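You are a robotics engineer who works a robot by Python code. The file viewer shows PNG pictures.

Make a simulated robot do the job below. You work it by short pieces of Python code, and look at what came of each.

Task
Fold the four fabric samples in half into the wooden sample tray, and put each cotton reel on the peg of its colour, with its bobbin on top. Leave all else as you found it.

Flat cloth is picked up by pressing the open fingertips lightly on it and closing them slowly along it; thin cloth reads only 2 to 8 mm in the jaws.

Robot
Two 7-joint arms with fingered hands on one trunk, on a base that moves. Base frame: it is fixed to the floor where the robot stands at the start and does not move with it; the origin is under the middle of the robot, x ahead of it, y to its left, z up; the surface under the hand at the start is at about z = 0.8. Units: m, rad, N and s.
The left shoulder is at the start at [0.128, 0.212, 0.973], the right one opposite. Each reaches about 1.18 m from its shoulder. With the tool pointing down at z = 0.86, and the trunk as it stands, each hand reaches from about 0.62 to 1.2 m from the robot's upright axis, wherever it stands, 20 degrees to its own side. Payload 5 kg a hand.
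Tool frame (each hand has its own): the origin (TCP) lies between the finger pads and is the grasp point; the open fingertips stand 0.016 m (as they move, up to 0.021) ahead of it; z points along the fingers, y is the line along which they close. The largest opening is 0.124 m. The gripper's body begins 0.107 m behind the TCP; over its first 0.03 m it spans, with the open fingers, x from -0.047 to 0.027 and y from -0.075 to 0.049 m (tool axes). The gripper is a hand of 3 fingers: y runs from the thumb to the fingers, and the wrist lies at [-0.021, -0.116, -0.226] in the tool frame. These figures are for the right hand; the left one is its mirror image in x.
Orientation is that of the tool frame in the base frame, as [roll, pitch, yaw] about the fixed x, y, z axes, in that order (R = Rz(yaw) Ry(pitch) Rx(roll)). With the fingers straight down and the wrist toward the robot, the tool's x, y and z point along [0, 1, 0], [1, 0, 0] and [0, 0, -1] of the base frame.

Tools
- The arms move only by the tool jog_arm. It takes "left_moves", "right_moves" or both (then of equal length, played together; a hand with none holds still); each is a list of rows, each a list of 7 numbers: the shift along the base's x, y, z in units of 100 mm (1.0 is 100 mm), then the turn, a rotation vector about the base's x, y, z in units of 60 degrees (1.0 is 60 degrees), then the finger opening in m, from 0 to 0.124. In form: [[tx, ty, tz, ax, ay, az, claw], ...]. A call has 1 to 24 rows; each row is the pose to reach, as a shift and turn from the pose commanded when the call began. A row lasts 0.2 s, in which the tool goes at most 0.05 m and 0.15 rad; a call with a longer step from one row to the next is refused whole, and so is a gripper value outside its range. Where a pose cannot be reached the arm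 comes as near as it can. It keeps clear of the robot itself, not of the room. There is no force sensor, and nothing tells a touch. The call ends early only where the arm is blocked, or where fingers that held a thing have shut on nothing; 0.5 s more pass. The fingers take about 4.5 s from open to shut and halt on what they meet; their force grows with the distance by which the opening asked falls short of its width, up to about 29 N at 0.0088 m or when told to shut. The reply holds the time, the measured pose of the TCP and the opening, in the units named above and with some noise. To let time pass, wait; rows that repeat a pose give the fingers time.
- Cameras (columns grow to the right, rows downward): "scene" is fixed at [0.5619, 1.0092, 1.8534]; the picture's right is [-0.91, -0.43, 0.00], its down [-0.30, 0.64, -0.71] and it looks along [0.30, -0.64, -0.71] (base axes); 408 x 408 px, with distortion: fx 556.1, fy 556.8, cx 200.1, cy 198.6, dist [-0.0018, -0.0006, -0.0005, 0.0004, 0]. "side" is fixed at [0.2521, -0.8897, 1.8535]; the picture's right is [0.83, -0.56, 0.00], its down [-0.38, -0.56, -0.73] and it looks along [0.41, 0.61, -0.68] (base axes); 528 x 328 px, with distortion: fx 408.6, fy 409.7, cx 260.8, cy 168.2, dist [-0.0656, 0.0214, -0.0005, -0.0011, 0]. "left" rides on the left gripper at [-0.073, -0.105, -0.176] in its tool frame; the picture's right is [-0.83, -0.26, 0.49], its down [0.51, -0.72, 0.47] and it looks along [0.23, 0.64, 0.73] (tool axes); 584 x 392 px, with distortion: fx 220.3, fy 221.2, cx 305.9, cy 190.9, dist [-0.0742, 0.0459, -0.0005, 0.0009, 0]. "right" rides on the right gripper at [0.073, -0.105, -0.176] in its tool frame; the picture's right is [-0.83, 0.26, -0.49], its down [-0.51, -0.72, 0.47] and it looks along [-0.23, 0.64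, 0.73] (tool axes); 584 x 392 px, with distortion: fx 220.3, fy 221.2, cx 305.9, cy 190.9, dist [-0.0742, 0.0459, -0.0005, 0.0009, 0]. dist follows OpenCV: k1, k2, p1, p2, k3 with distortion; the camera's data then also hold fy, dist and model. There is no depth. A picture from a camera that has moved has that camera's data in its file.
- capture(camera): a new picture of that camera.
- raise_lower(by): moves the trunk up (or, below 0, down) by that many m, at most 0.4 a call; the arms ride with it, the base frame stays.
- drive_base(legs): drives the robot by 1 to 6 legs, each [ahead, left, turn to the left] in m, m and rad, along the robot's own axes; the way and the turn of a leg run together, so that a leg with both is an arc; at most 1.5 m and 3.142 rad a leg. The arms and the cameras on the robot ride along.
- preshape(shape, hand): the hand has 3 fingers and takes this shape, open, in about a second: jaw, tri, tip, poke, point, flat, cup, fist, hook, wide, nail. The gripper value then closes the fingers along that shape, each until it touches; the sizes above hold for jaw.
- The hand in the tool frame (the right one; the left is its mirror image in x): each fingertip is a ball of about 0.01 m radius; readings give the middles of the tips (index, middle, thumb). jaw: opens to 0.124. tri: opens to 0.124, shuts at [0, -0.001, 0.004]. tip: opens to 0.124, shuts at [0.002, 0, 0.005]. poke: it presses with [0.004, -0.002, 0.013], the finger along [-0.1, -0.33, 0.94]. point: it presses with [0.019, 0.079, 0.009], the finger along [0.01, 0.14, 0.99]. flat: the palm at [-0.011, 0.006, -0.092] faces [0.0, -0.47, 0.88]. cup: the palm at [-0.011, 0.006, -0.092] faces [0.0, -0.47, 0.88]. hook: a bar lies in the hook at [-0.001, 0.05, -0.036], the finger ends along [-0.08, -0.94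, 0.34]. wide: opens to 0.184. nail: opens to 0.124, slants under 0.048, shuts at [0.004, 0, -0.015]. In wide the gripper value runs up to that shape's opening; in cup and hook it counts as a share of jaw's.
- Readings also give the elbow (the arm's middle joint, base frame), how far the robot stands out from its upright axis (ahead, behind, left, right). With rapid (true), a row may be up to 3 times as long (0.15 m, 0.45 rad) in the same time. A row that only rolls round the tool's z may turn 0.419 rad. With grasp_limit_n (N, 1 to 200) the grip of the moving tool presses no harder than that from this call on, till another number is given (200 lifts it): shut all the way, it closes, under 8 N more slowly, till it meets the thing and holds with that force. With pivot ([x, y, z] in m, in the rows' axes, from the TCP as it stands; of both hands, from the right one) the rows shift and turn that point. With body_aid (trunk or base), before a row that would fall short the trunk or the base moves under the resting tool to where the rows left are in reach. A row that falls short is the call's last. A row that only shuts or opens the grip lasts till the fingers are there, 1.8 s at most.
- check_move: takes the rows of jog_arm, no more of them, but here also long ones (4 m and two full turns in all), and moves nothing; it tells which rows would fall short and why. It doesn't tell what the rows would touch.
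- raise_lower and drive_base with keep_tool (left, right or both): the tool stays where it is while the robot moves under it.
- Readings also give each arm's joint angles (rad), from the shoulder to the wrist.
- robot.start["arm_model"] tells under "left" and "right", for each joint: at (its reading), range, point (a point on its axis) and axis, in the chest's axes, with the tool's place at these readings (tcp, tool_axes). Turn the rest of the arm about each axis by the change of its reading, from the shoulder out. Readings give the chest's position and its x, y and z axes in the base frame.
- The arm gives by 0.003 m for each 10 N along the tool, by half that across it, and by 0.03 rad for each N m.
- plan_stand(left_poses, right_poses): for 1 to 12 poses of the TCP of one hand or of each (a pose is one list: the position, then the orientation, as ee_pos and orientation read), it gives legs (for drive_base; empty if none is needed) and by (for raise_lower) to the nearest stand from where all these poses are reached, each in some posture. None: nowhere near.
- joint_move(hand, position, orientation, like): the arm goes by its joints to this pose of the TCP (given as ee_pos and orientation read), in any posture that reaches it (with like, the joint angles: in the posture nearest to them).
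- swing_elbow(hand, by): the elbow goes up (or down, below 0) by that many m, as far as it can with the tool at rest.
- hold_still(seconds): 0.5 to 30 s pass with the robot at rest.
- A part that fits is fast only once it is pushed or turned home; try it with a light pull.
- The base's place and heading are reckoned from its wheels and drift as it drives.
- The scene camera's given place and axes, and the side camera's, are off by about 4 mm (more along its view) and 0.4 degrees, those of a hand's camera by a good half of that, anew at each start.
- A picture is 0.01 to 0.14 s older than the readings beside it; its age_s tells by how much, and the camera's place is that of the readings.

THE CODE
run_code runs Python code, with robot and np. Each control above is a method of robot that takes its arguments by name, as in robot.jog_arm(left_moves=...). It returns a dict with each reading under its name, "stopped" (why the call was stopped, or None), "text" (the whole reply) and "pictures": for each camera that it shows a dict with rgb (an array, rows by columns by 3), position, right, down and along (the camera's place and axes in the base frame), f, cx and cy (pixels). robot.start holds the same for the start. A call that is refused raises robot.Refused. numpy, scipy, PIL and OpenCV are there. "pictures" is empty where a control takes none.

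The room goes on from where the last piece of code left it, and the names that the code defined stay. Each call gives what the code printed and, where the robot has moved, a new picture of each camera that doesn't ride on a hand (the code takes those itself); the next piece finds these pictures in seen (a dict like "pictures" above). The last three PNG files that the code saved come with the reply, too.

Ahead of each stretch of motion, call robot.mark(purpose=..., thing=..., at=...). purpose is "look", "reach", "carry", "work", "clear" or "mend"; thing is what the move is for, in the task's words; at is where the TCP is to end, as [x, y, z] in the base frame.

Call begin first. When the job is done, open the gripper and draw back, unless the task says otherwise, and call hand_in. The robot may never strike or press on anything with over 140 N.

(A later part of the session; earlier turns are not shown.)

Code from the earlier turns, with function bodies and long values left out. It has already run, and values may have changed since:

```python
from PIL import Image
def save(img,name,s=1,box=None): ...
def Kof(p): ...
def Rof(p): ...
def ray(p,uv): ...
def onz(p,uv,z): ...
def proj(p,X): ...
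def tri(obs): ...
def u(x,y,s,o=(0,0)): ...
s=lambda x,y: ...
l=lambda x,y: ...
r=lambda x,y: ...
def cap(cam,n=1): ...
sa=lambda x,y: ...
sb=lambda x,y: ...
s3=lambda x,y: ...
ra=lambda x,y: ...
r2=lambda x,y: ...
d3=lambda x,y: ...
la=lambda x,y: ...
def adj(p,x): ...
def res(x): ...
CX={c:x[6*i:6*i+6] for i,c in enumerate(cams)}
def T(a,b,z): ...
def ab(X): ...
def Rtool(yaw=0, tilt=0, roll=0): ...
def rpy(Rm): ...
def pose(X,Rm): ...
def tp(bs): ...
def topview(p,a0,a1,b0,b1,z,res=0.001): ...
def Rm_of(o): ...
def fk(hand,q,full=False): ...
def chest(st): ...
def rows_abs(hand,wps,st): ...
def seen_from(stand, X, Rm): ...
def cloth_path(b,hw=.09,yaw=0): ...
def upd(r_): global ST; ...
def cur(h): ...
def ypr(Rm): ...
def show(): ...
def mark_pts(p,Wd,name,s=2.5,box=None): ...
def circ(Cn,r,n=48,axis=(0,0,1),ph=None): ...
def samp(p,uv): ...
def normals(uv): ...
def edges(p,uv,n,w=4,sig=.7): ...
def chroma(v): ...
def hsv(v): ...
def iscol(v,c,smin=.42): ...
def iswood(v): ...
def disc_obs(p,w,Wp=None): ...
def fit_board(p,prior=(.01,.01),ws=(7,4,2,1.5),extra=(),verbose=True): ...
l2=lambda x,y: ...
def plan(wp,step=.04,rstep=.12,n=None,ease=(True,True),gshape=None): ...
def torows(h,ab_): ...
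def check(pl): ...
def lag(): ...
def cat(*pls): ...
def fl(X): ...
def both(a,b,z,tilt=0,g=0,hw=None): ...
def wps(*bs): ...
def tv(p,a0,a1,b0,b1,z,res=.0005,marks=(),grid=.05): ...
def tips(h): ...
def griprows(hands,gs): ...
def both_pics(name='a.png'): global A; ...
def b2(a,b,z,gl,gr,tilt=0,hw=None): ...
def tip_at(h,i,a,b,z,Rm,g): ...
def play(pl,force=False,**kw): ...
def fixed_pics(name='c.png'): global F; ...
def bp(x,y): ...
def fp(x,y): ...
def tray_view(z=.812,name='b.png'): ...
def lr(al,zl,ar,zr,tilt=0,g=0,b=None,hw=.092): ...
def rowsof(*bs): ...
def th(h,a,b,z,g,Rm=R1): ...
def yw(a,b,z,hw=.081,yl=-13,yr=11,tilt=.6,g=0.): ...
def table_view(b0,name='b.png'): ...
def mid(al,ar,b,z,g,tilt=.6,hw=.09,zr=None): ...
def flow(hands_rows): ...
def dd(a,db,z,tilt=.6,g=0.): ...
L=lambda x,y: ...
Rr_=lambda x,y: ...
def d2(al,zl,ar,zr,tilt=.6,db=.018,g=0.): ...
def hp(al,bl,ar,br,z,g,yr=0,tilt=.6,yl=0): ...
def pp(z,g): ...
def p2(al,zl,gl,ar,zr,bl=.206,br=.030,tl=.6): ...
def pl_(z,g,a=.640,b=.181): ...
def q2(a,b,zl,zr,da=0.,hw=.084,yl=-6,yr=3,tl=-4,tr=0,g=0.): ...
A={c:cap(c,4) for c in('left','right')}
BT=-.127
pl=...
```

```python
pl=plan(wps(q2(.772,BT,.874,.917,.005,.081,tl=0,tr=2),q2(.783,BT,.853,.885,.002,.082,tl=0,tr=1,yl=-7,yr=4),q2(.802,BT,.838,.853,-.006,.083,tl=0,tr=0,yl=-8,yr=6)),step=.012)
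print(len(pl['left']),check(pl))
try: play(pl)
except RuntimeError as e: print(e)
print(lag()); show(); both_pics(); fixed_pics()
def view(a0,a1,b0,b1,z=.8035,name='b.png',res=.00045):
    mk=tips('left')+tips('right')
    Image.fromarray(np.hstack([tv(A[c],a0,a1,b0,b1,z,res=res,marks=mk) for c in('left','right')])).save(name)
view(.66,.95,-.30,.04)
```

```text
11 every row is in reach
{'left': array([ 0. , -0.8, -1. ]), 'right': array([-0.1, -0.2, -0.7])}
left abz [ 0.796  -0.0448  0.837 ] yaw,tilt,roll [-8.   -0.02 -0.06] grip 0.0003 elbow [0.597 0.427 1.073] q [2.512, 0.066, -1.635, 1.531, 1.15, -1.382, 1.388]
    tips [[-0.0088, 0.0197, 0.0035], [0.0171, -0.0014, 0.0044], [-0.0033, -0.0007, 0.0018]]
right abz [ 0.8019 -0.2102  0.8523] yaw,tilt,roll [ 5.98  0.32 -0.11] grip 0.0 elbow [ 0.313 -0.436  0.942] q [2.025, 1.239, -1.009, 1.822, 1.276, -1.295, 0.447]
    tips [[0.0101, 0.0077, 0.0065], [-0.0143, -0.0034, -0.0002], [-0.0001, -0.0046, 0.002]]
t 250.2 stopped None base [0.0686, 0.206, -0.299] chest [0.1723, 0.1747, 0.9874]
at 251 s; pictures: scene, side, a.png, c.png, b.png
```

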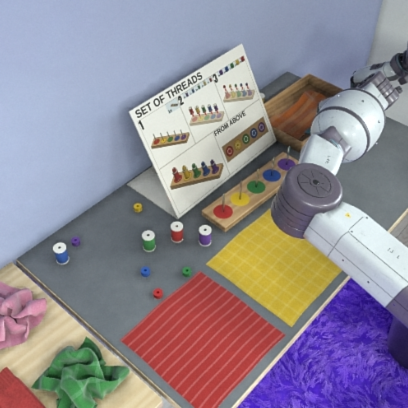

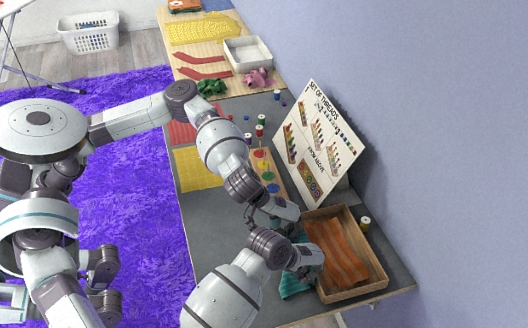

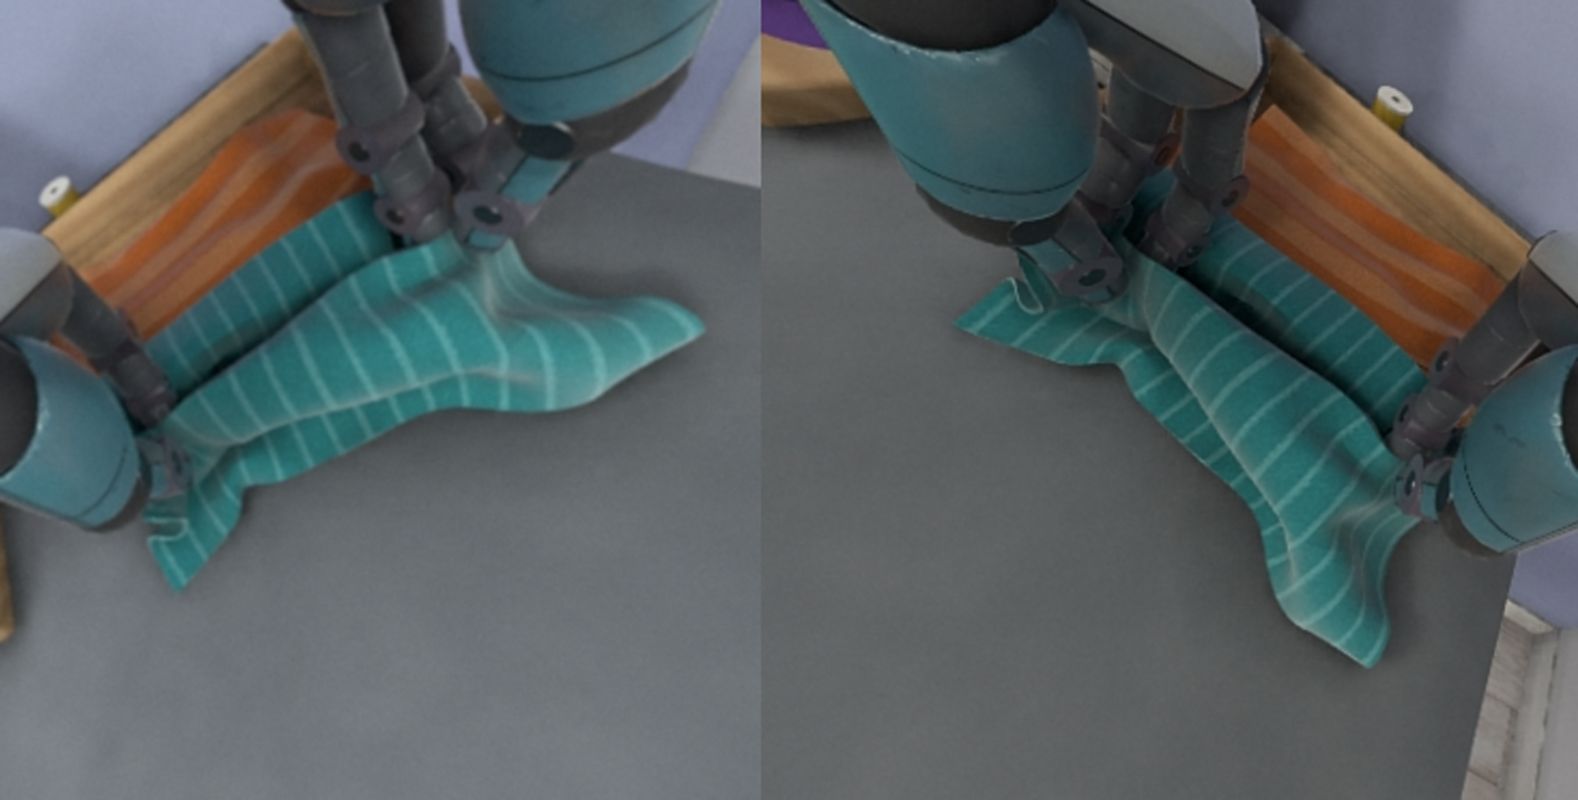

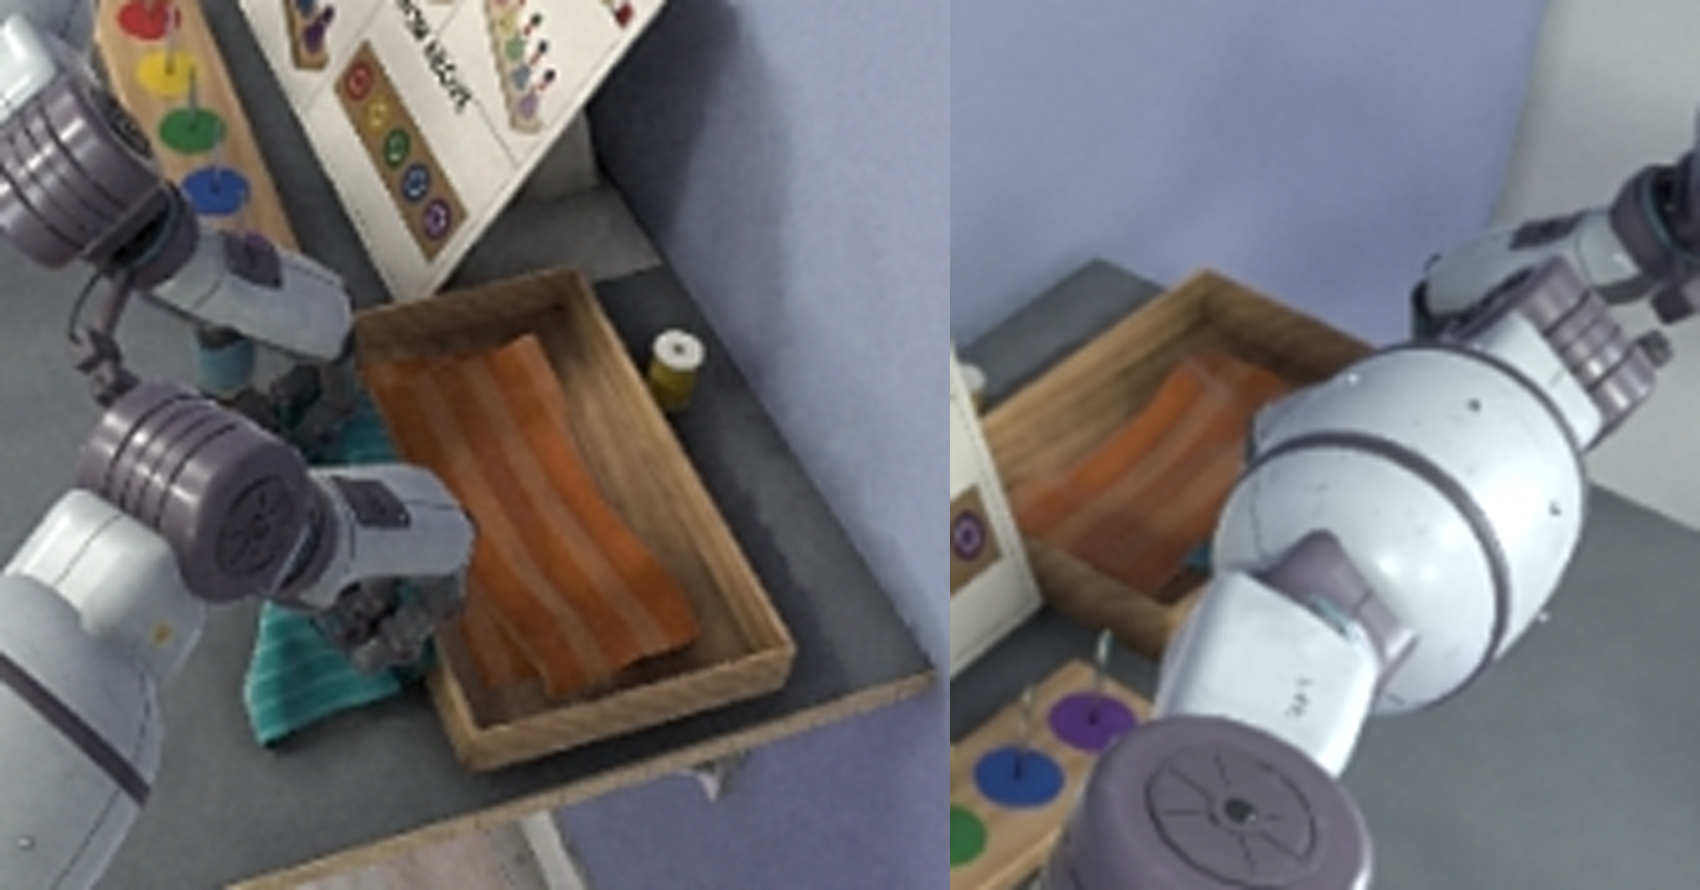

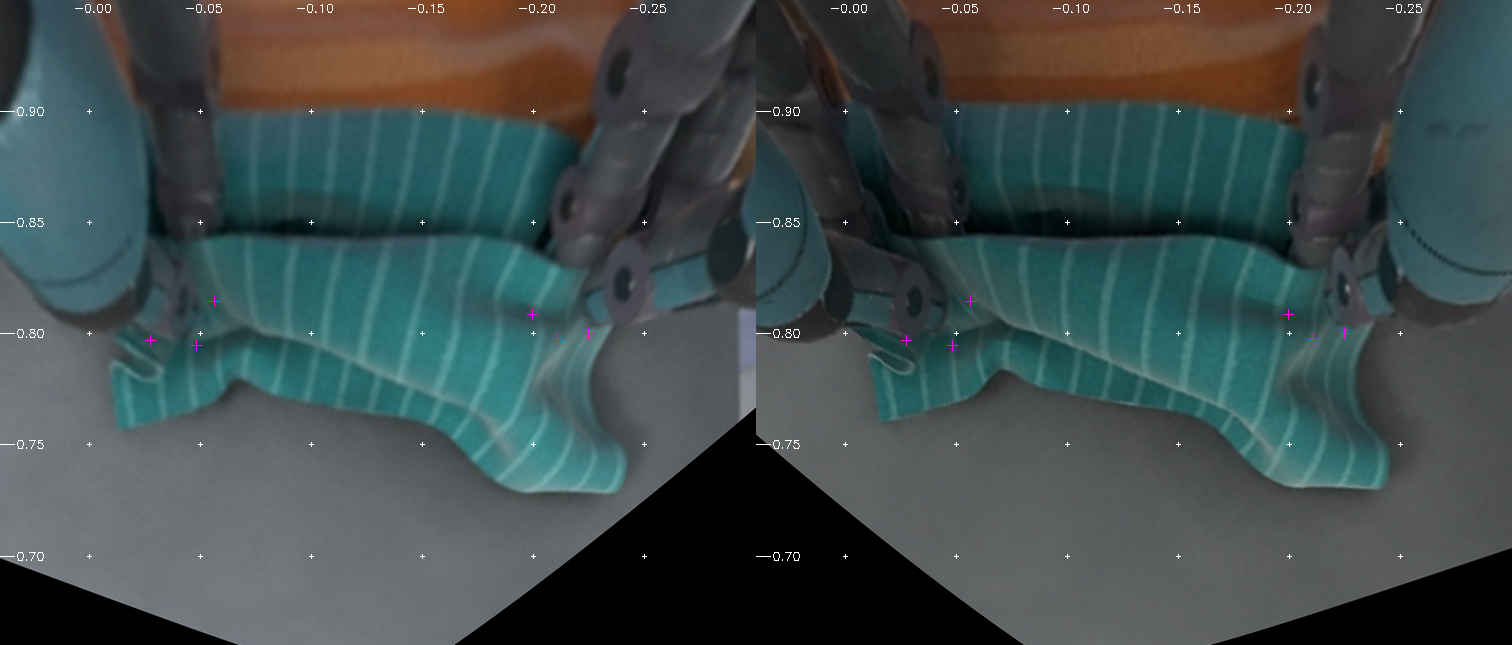

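```python
robot.mark(purpose='mend',thing='teal fabric sample',at=list(T(.78,BT,.875)))
try:
    play(griprows(['left','right'],[.02]))
    pl=plan(wps(q2(.802,BT,.86,.872,-.006,.084,tl=1,tr=1,yl=-8,yr=6,g=.024),q2(.785,BT,.885,.885,0,.09,tl=6,tr=6,yl=-3,yr=3,g=.03)),step=.014)
    play(pl)
except RuntimeError as e: print(e)
print(lag()); show(); both_pics(); fixed_pics(); view(.66,.95,-.30,.04)
```

```text
{'left': array([-0.2, -0.6, -1. ]), 'right': array([-0. ,  0.3, -0.4])}
left abz [ 0.7848 -0.0376  0.884 ] yaw,tilt,roll [-3.07  5.71  0.  ] grip 0.0287 elbow [0.588 0.43  1.106] q [2.594, 0.073, -1.628, 1.604, 1.114, -1.463, 1.518]
    tips [[-0.0081, 0.0237, 0.0054], [0.0162, 0.0233, 0.005], [0.0004, -0.0258, 0.0032]]
right abz [ 0.785  -0.2167  0.8846] yaw,tilt,roll [3.06 6.11 0.23] grip 0.0276 elbow [ 0.28  -0.449  0.954] q [2.061, 1.319, -1.012, 1.913, 1.248, -1.241, 0.539]
    tips [[0.0087, 0.0245, 0.0049], [-0.0151, 0.0234, 0.0044], [0.0002, -0.0247, 0.004]]
t 254.3 stopped None base [0.0687, 0.2061, -0.299] chest [0.1733, 0.1744, 0.9842]
at 254 s; pictures: scene, side, a.png, c.png, b.png
```

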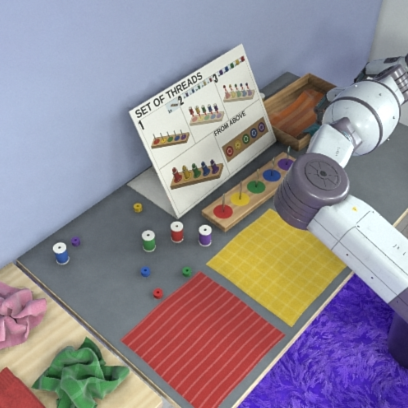

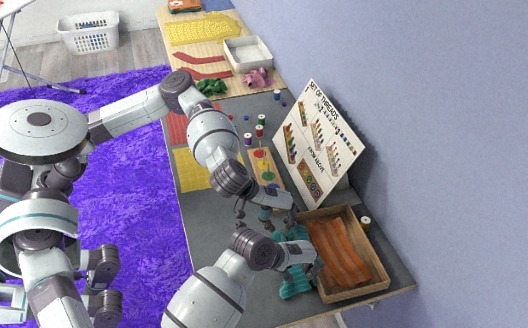

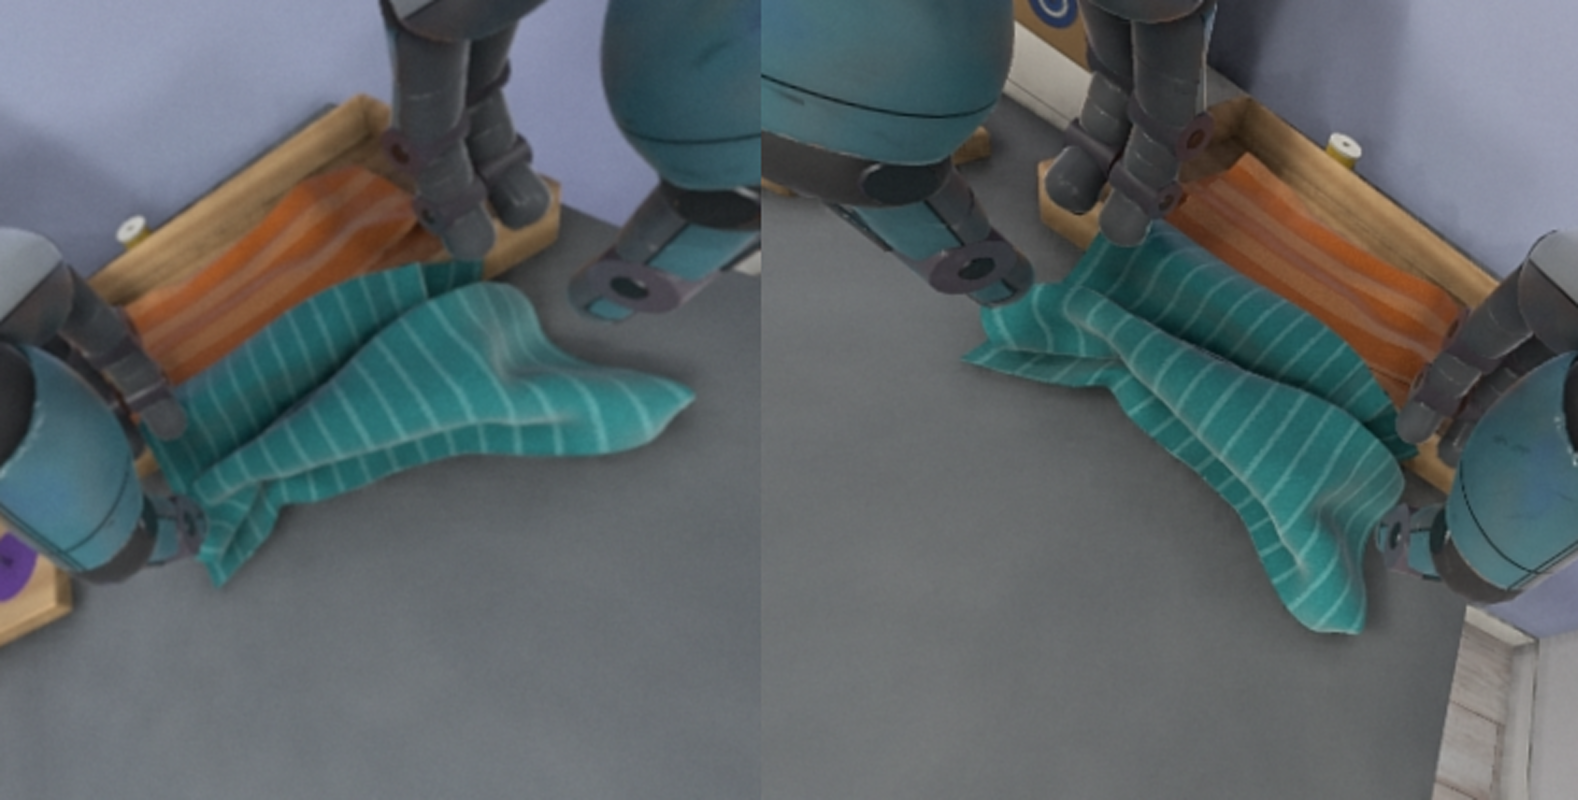

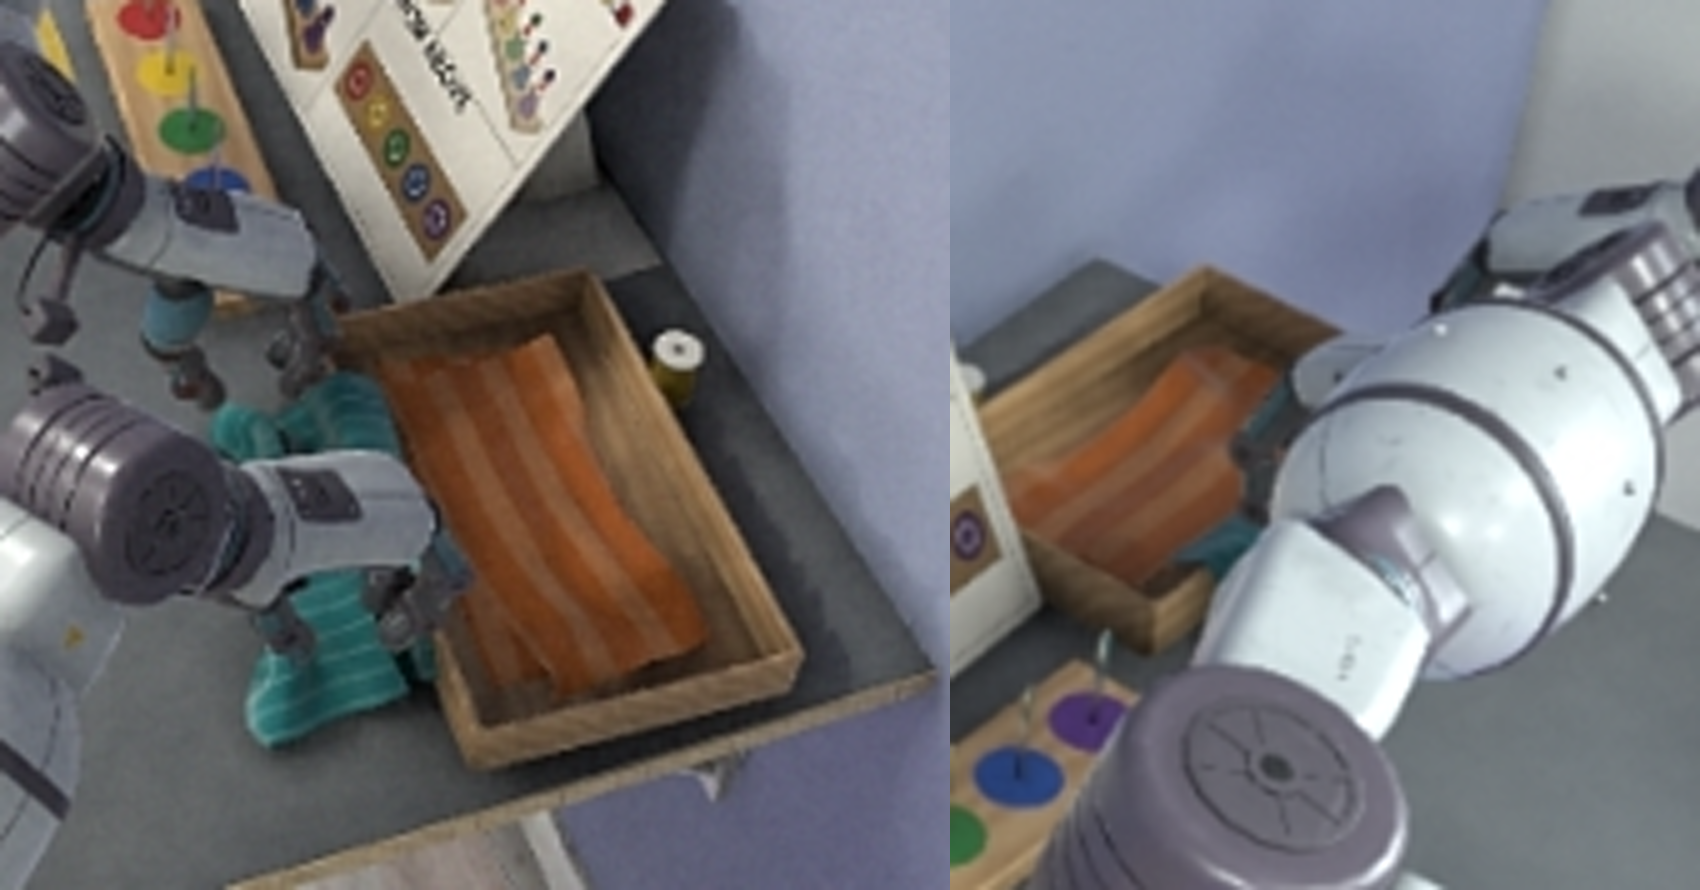

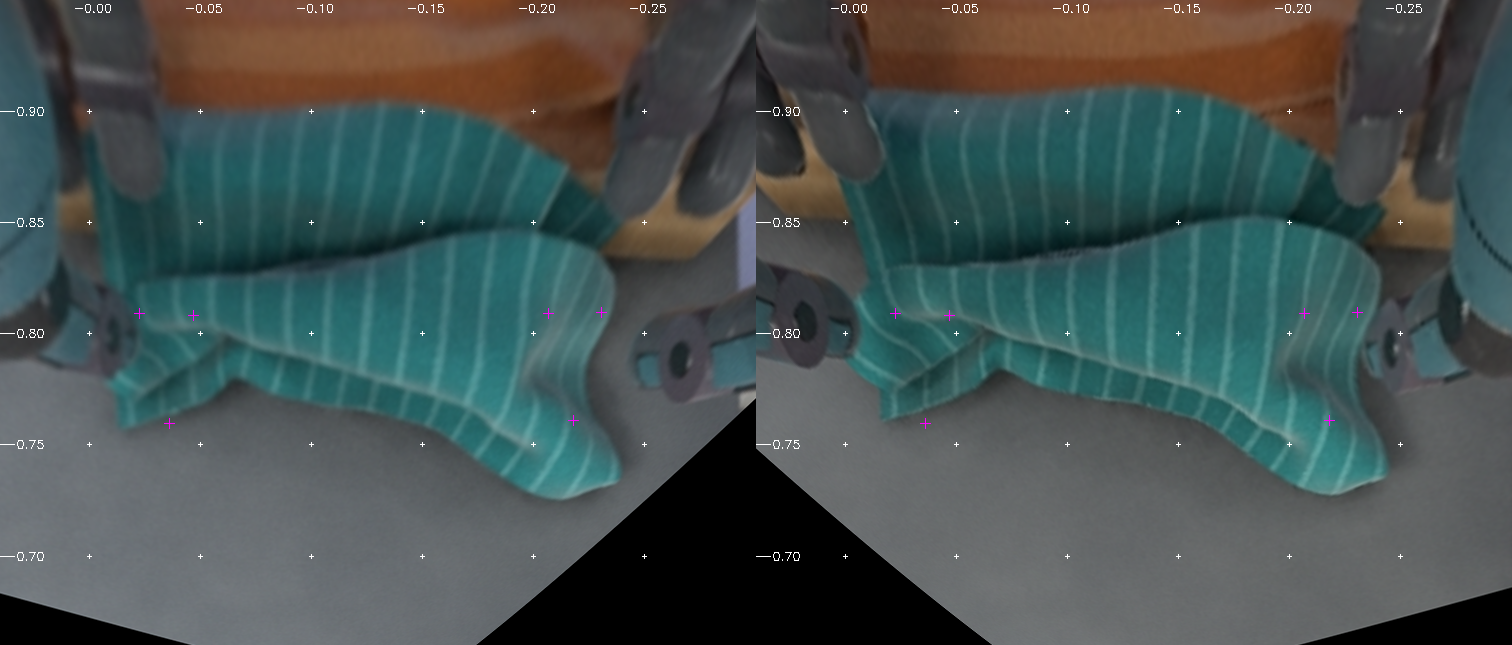

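```python
R18=Rtool(0,18)
def tb(al,bl,ar,br,z,g=.03,Rm=R18): return {'left':th('left',al,bl,z,g,Rm),'right':th('right',ar,br,z,g,Rm)}
pl=plan(wps(tb(.766,-.028,.742,-.214,.86),tb(.767,-.028,.741,-.214,.835),tb(.768,-.028,.741,-.214,.8214)),step=.012)
pl={h:pl[h]+[pl[h][-1]] for h in pl}
print(len(pl['left']),check(pl))
try: play(pl)
except RuntimeError as e: print(e)
print(lag()); show(); both_pics(); view(.66,.95,-.30,.04)
```

```text
9 every row is in reach
{'left': array([-1.7, -0.6,  2. ]), 'right': array([-0.8, -0.1,  2.1])}
left abz [ 0.7899 -0.0286  0.8234] yaw,tilt,roll [-0.15 17.8  -0.11] grip 0.0308 elbow [0.593 0.427 1.088] q [2.566, 0.066, -1.77, 1.731, 0.845, -1.477, 1.77]
    tips [[-0.0081, 0.0237, 0.0054], [0.0162, 0.0233, 0.005], [0.0002, -0.0247, 0.0029]]
right abz [ 0.7638 -0.2141  0.8235] yaw,tilt,roll [ 0.19 17.91  0.17] grip 0.0294 elbow [ 0.209 -0.467  0.955] q [1.892, 1.475, -1.063, 2.11, 0.946, -0.927, 0.82]
    tips [[0.0087, 0.0245, 0.0049], [-0.0151, 0.0234, 0.0044], [-0.0001, -0.0251, 0.0031]]
t 256.6 stopped None base [0.0687, 0.206, -0.299] chest [0.1727, 0.1749, 0.9839]
at 257 s; pictures: scene, side, a.png, b.png
```

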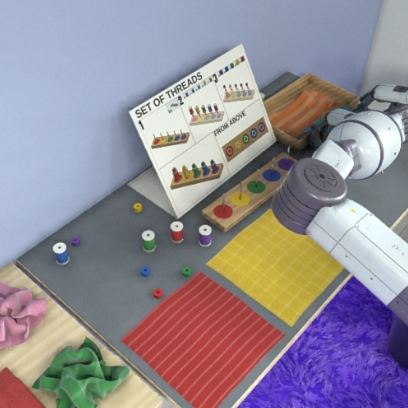

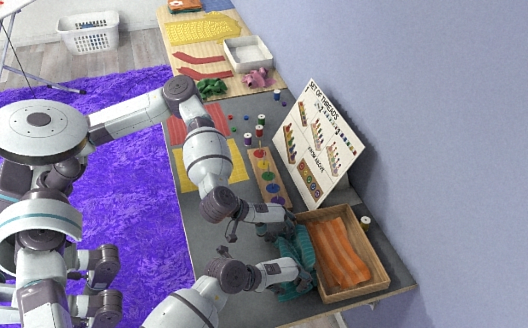

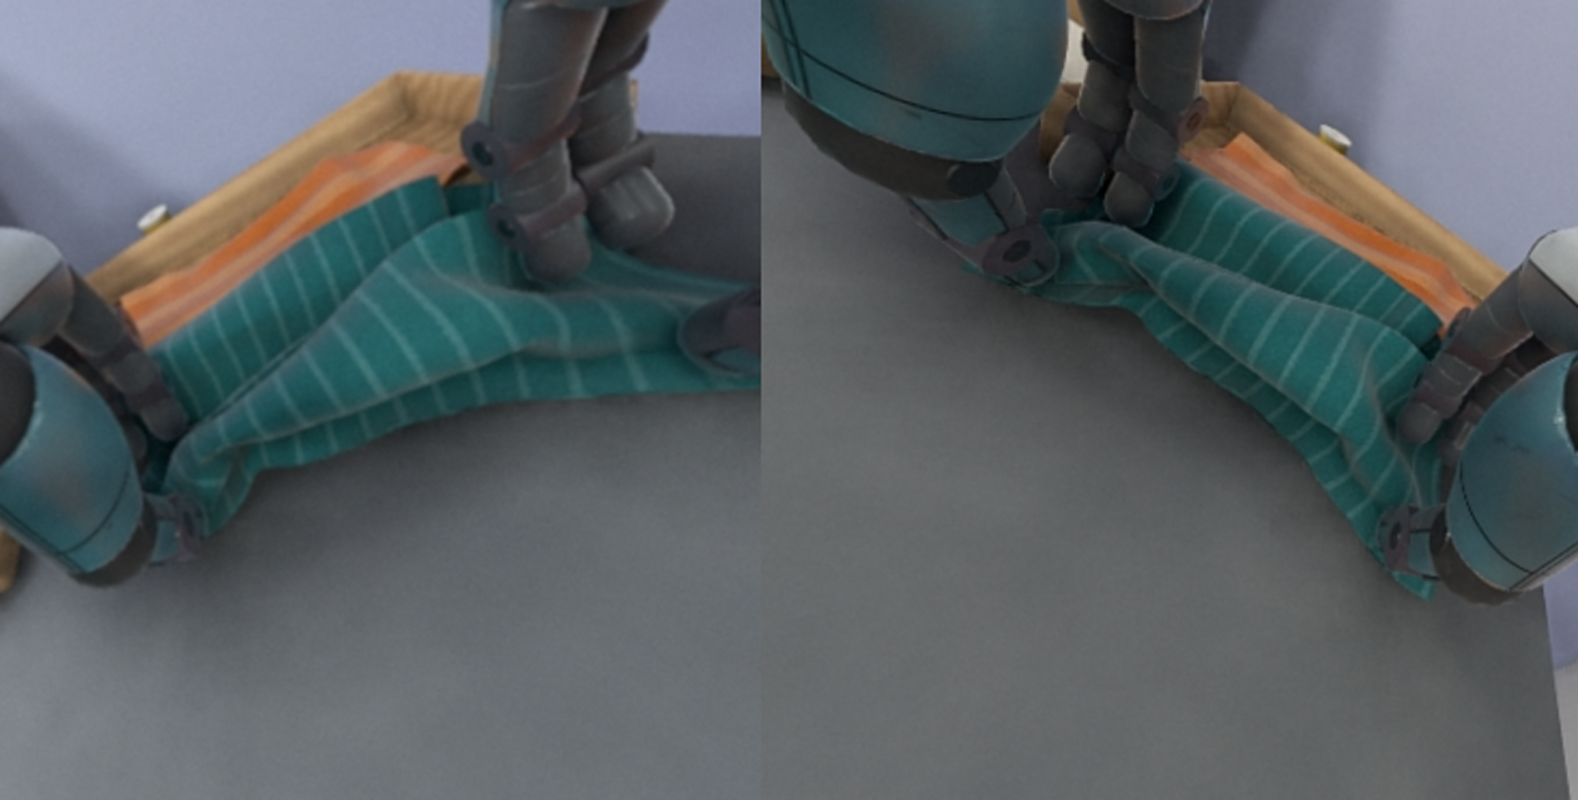

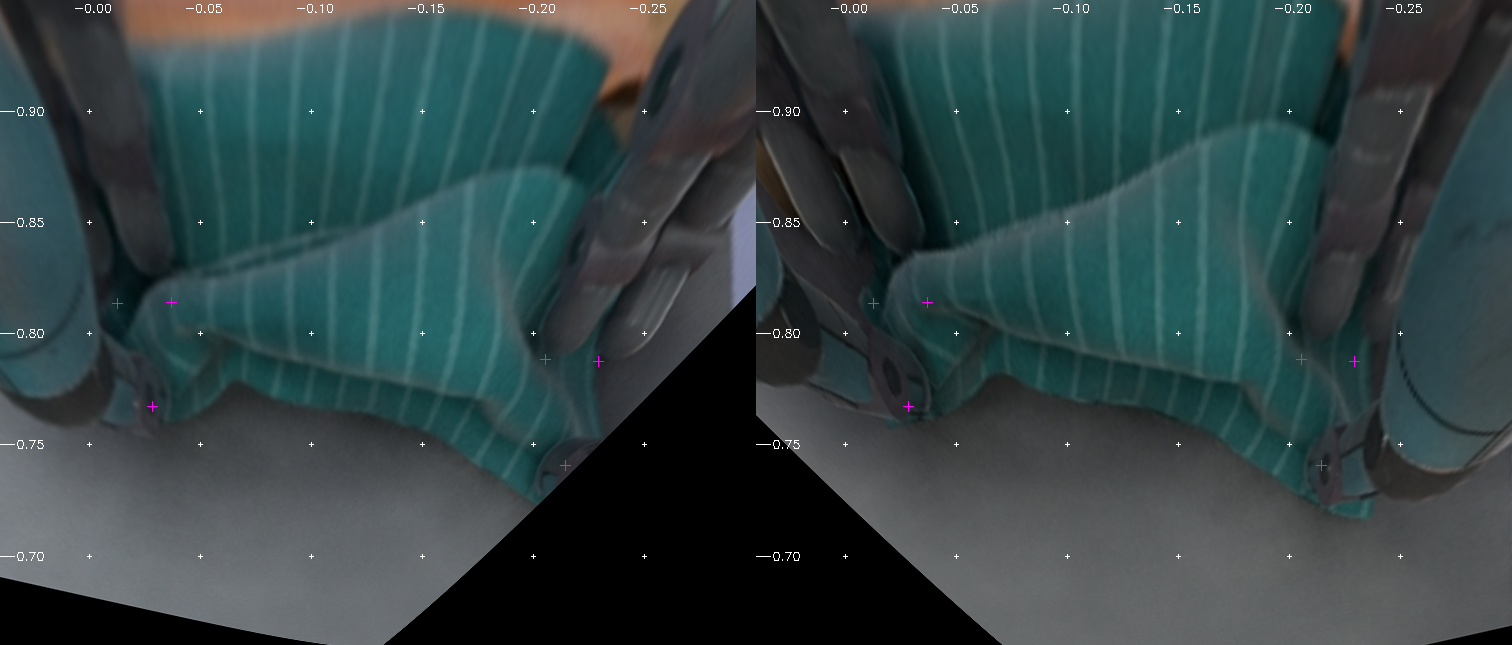

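```python
pl=plan(wps(tb(.70,-.024,.69,-.217,.8214),tb(.64,-.022,.64,-.219,.8214)),step=.012)
print(len(pl['left']),check(pl))
try: play(pl)
except RuntimeError as e: print(e)
print(lag()); show(); both_pics(); view(.56,.9,-.30,.04)
```

```text
13 every row is in reach
{'left': array([ 0.6, -0.7,  2.5]), 'right': array([0.8, 0.1, 3. ])}
left abz [ 0.6642 -0.0227  0.8239] yaw,tilt,roll [-0.09 18.08 -0.23] grip 0.0297 elbow [0.589 0.418 1.103] q [2.594, 0.045, -1.731, 1.997, 0.883, -1.682, 1.963]
    tips [[-0.0081, 0.0237, 0.0054], [0.0162, 0.0233, 0.005], [-0.0002, -0.0265, 0.0037]]
right abz [ 0.6644 -0.2189  0.8244] yaw,tilt,roll [ 0.14 18.14  0.17] grip 0.029 elbow [ 0.106 -0.472  0.999] q [1.892, 1.71, -1.112, 2.321, 0.949, -0.841, 0.902]
    tips [[0.0087, 0.0245, 0.0049], [-0.0151, 0.0234, 0.0044], [-0.0006, -0.0256, 0.0042]]
t 259.8 stopped None base [0.0687, 0.206, -0.299] chest [0.1729, 0.1752, 0.9847]
at 260 s; pictures: scene, side, a.png, b.png
```

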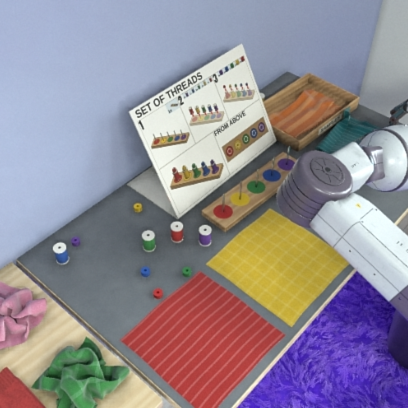

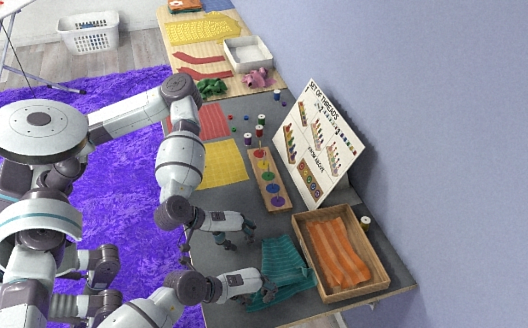

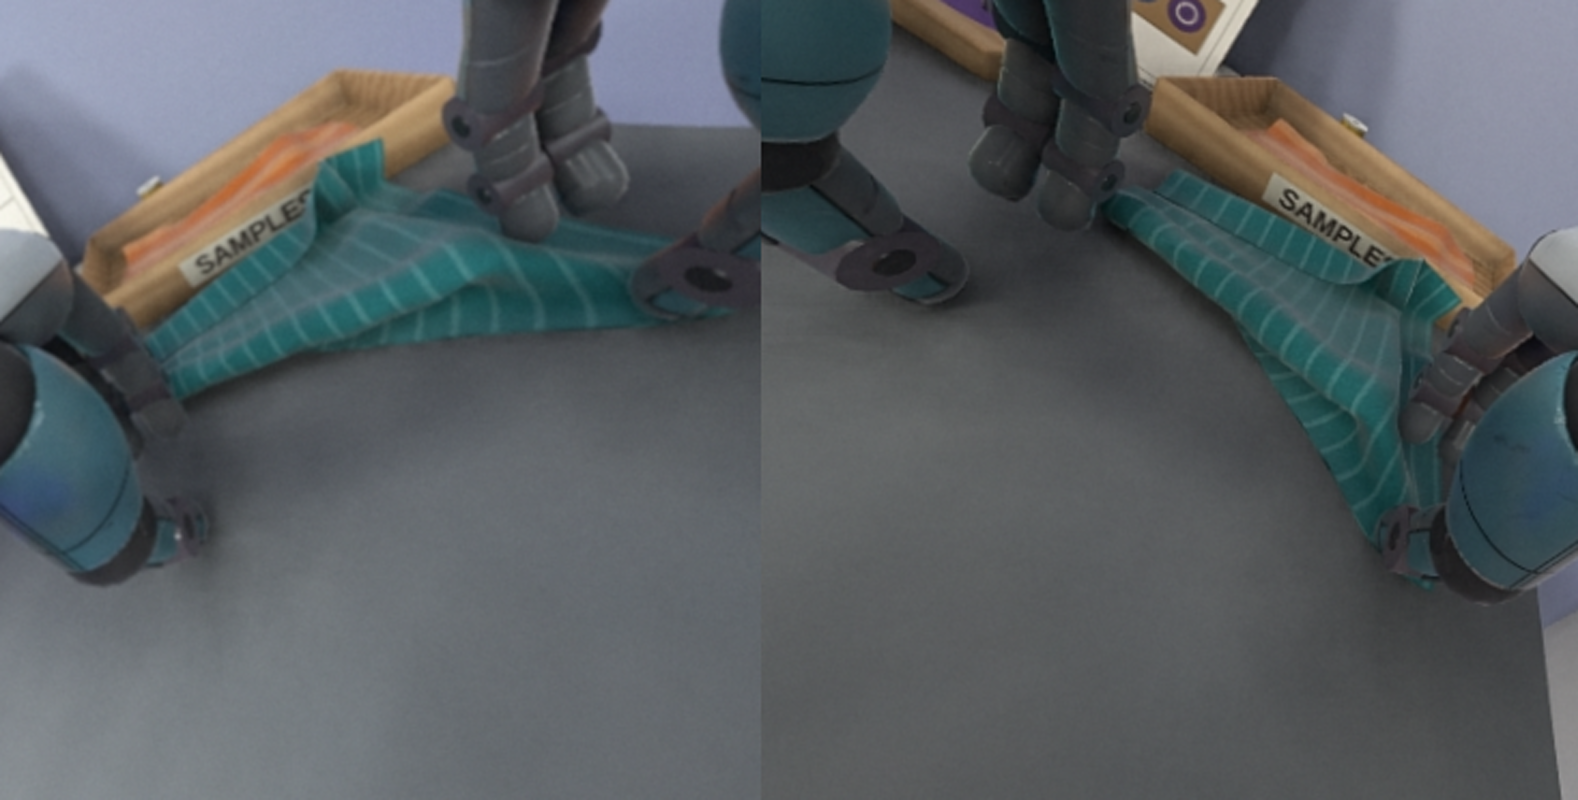

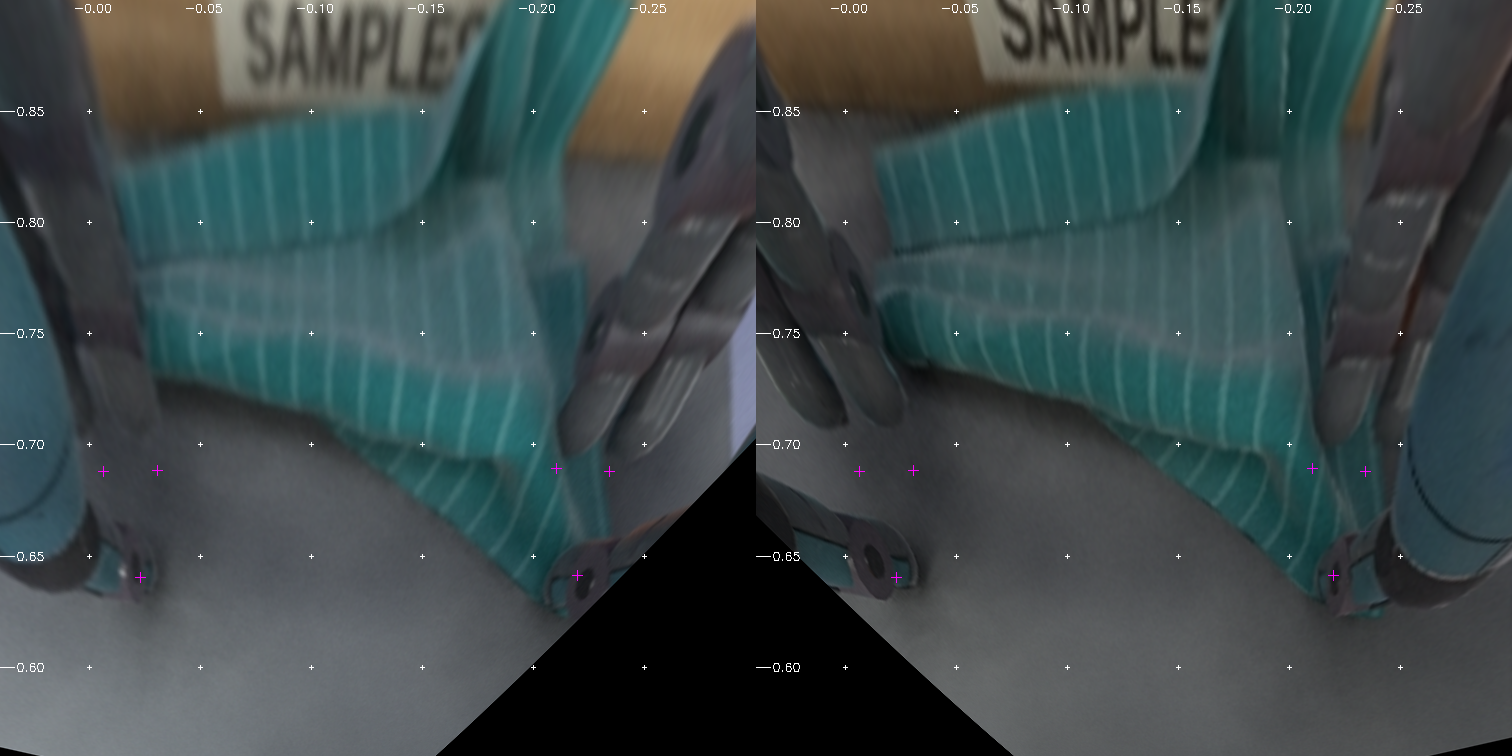

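```python
pl=plan({'left':[(T(.675,-.02,.85),Rtool(0,14),.03),(T(.73,.0,.87),Rtool(0,0),.03),(T(.77,.01,.87),Rtool(0,-8),.03)]},step=.025)
print(len(pl['left']),check(pl))
try: play(pl)
except RuntimeError as e: print(e)
print(lag()); show(); both_pics(); view(.56,.9,-.30,.04)
Fs=adj(cap('side',6),CX['side']); save(Fs['rgb'],'e.png',12,(225,220,330,320))
```

```text
8 every row is in reach
{'left': array([-0.8, -0.3, -0.5]), 'right': array([0.7, 0.1, 3.5])}
left abz [0.7692 0.0097 0.8695] yaw,tilt,roll [-0.15 -8.11 -0.29] grip 0.0297 elbow [0.593 0.464 1.083] q [2.532, 0.145, -1.56, 1.58, 1.302, -1.538, 1.435]
    tips [[-0.0081, 0.0237, 0.0054], [0.0162, 0.0233, 0.005], [-0.0002, -0.0265, 0.0037]]
right abz [ 0.6644 -0.2189  0.8249] yaw,tilt,roll [ 0.14 18.02  0.17] grip 0.0294 elbow [ 0.106 -0.472  1.   ] q [1.89, 1.709, -1.114, 2.32, 0.951, -0.841, 0.901]
    tips [[0.0087, 0.0245, 0.0049], [-0.0151, 0.0234, 0.0044], [-0.0001, -0.0267, 0.0036]]
t 262.0 stopped None base [0.0687, 0.2061, -0.299] chest [0.1727, 0.1749, 0.9859]
at 262 s; pictures: scene, side, a.png, b.png, e.png
```

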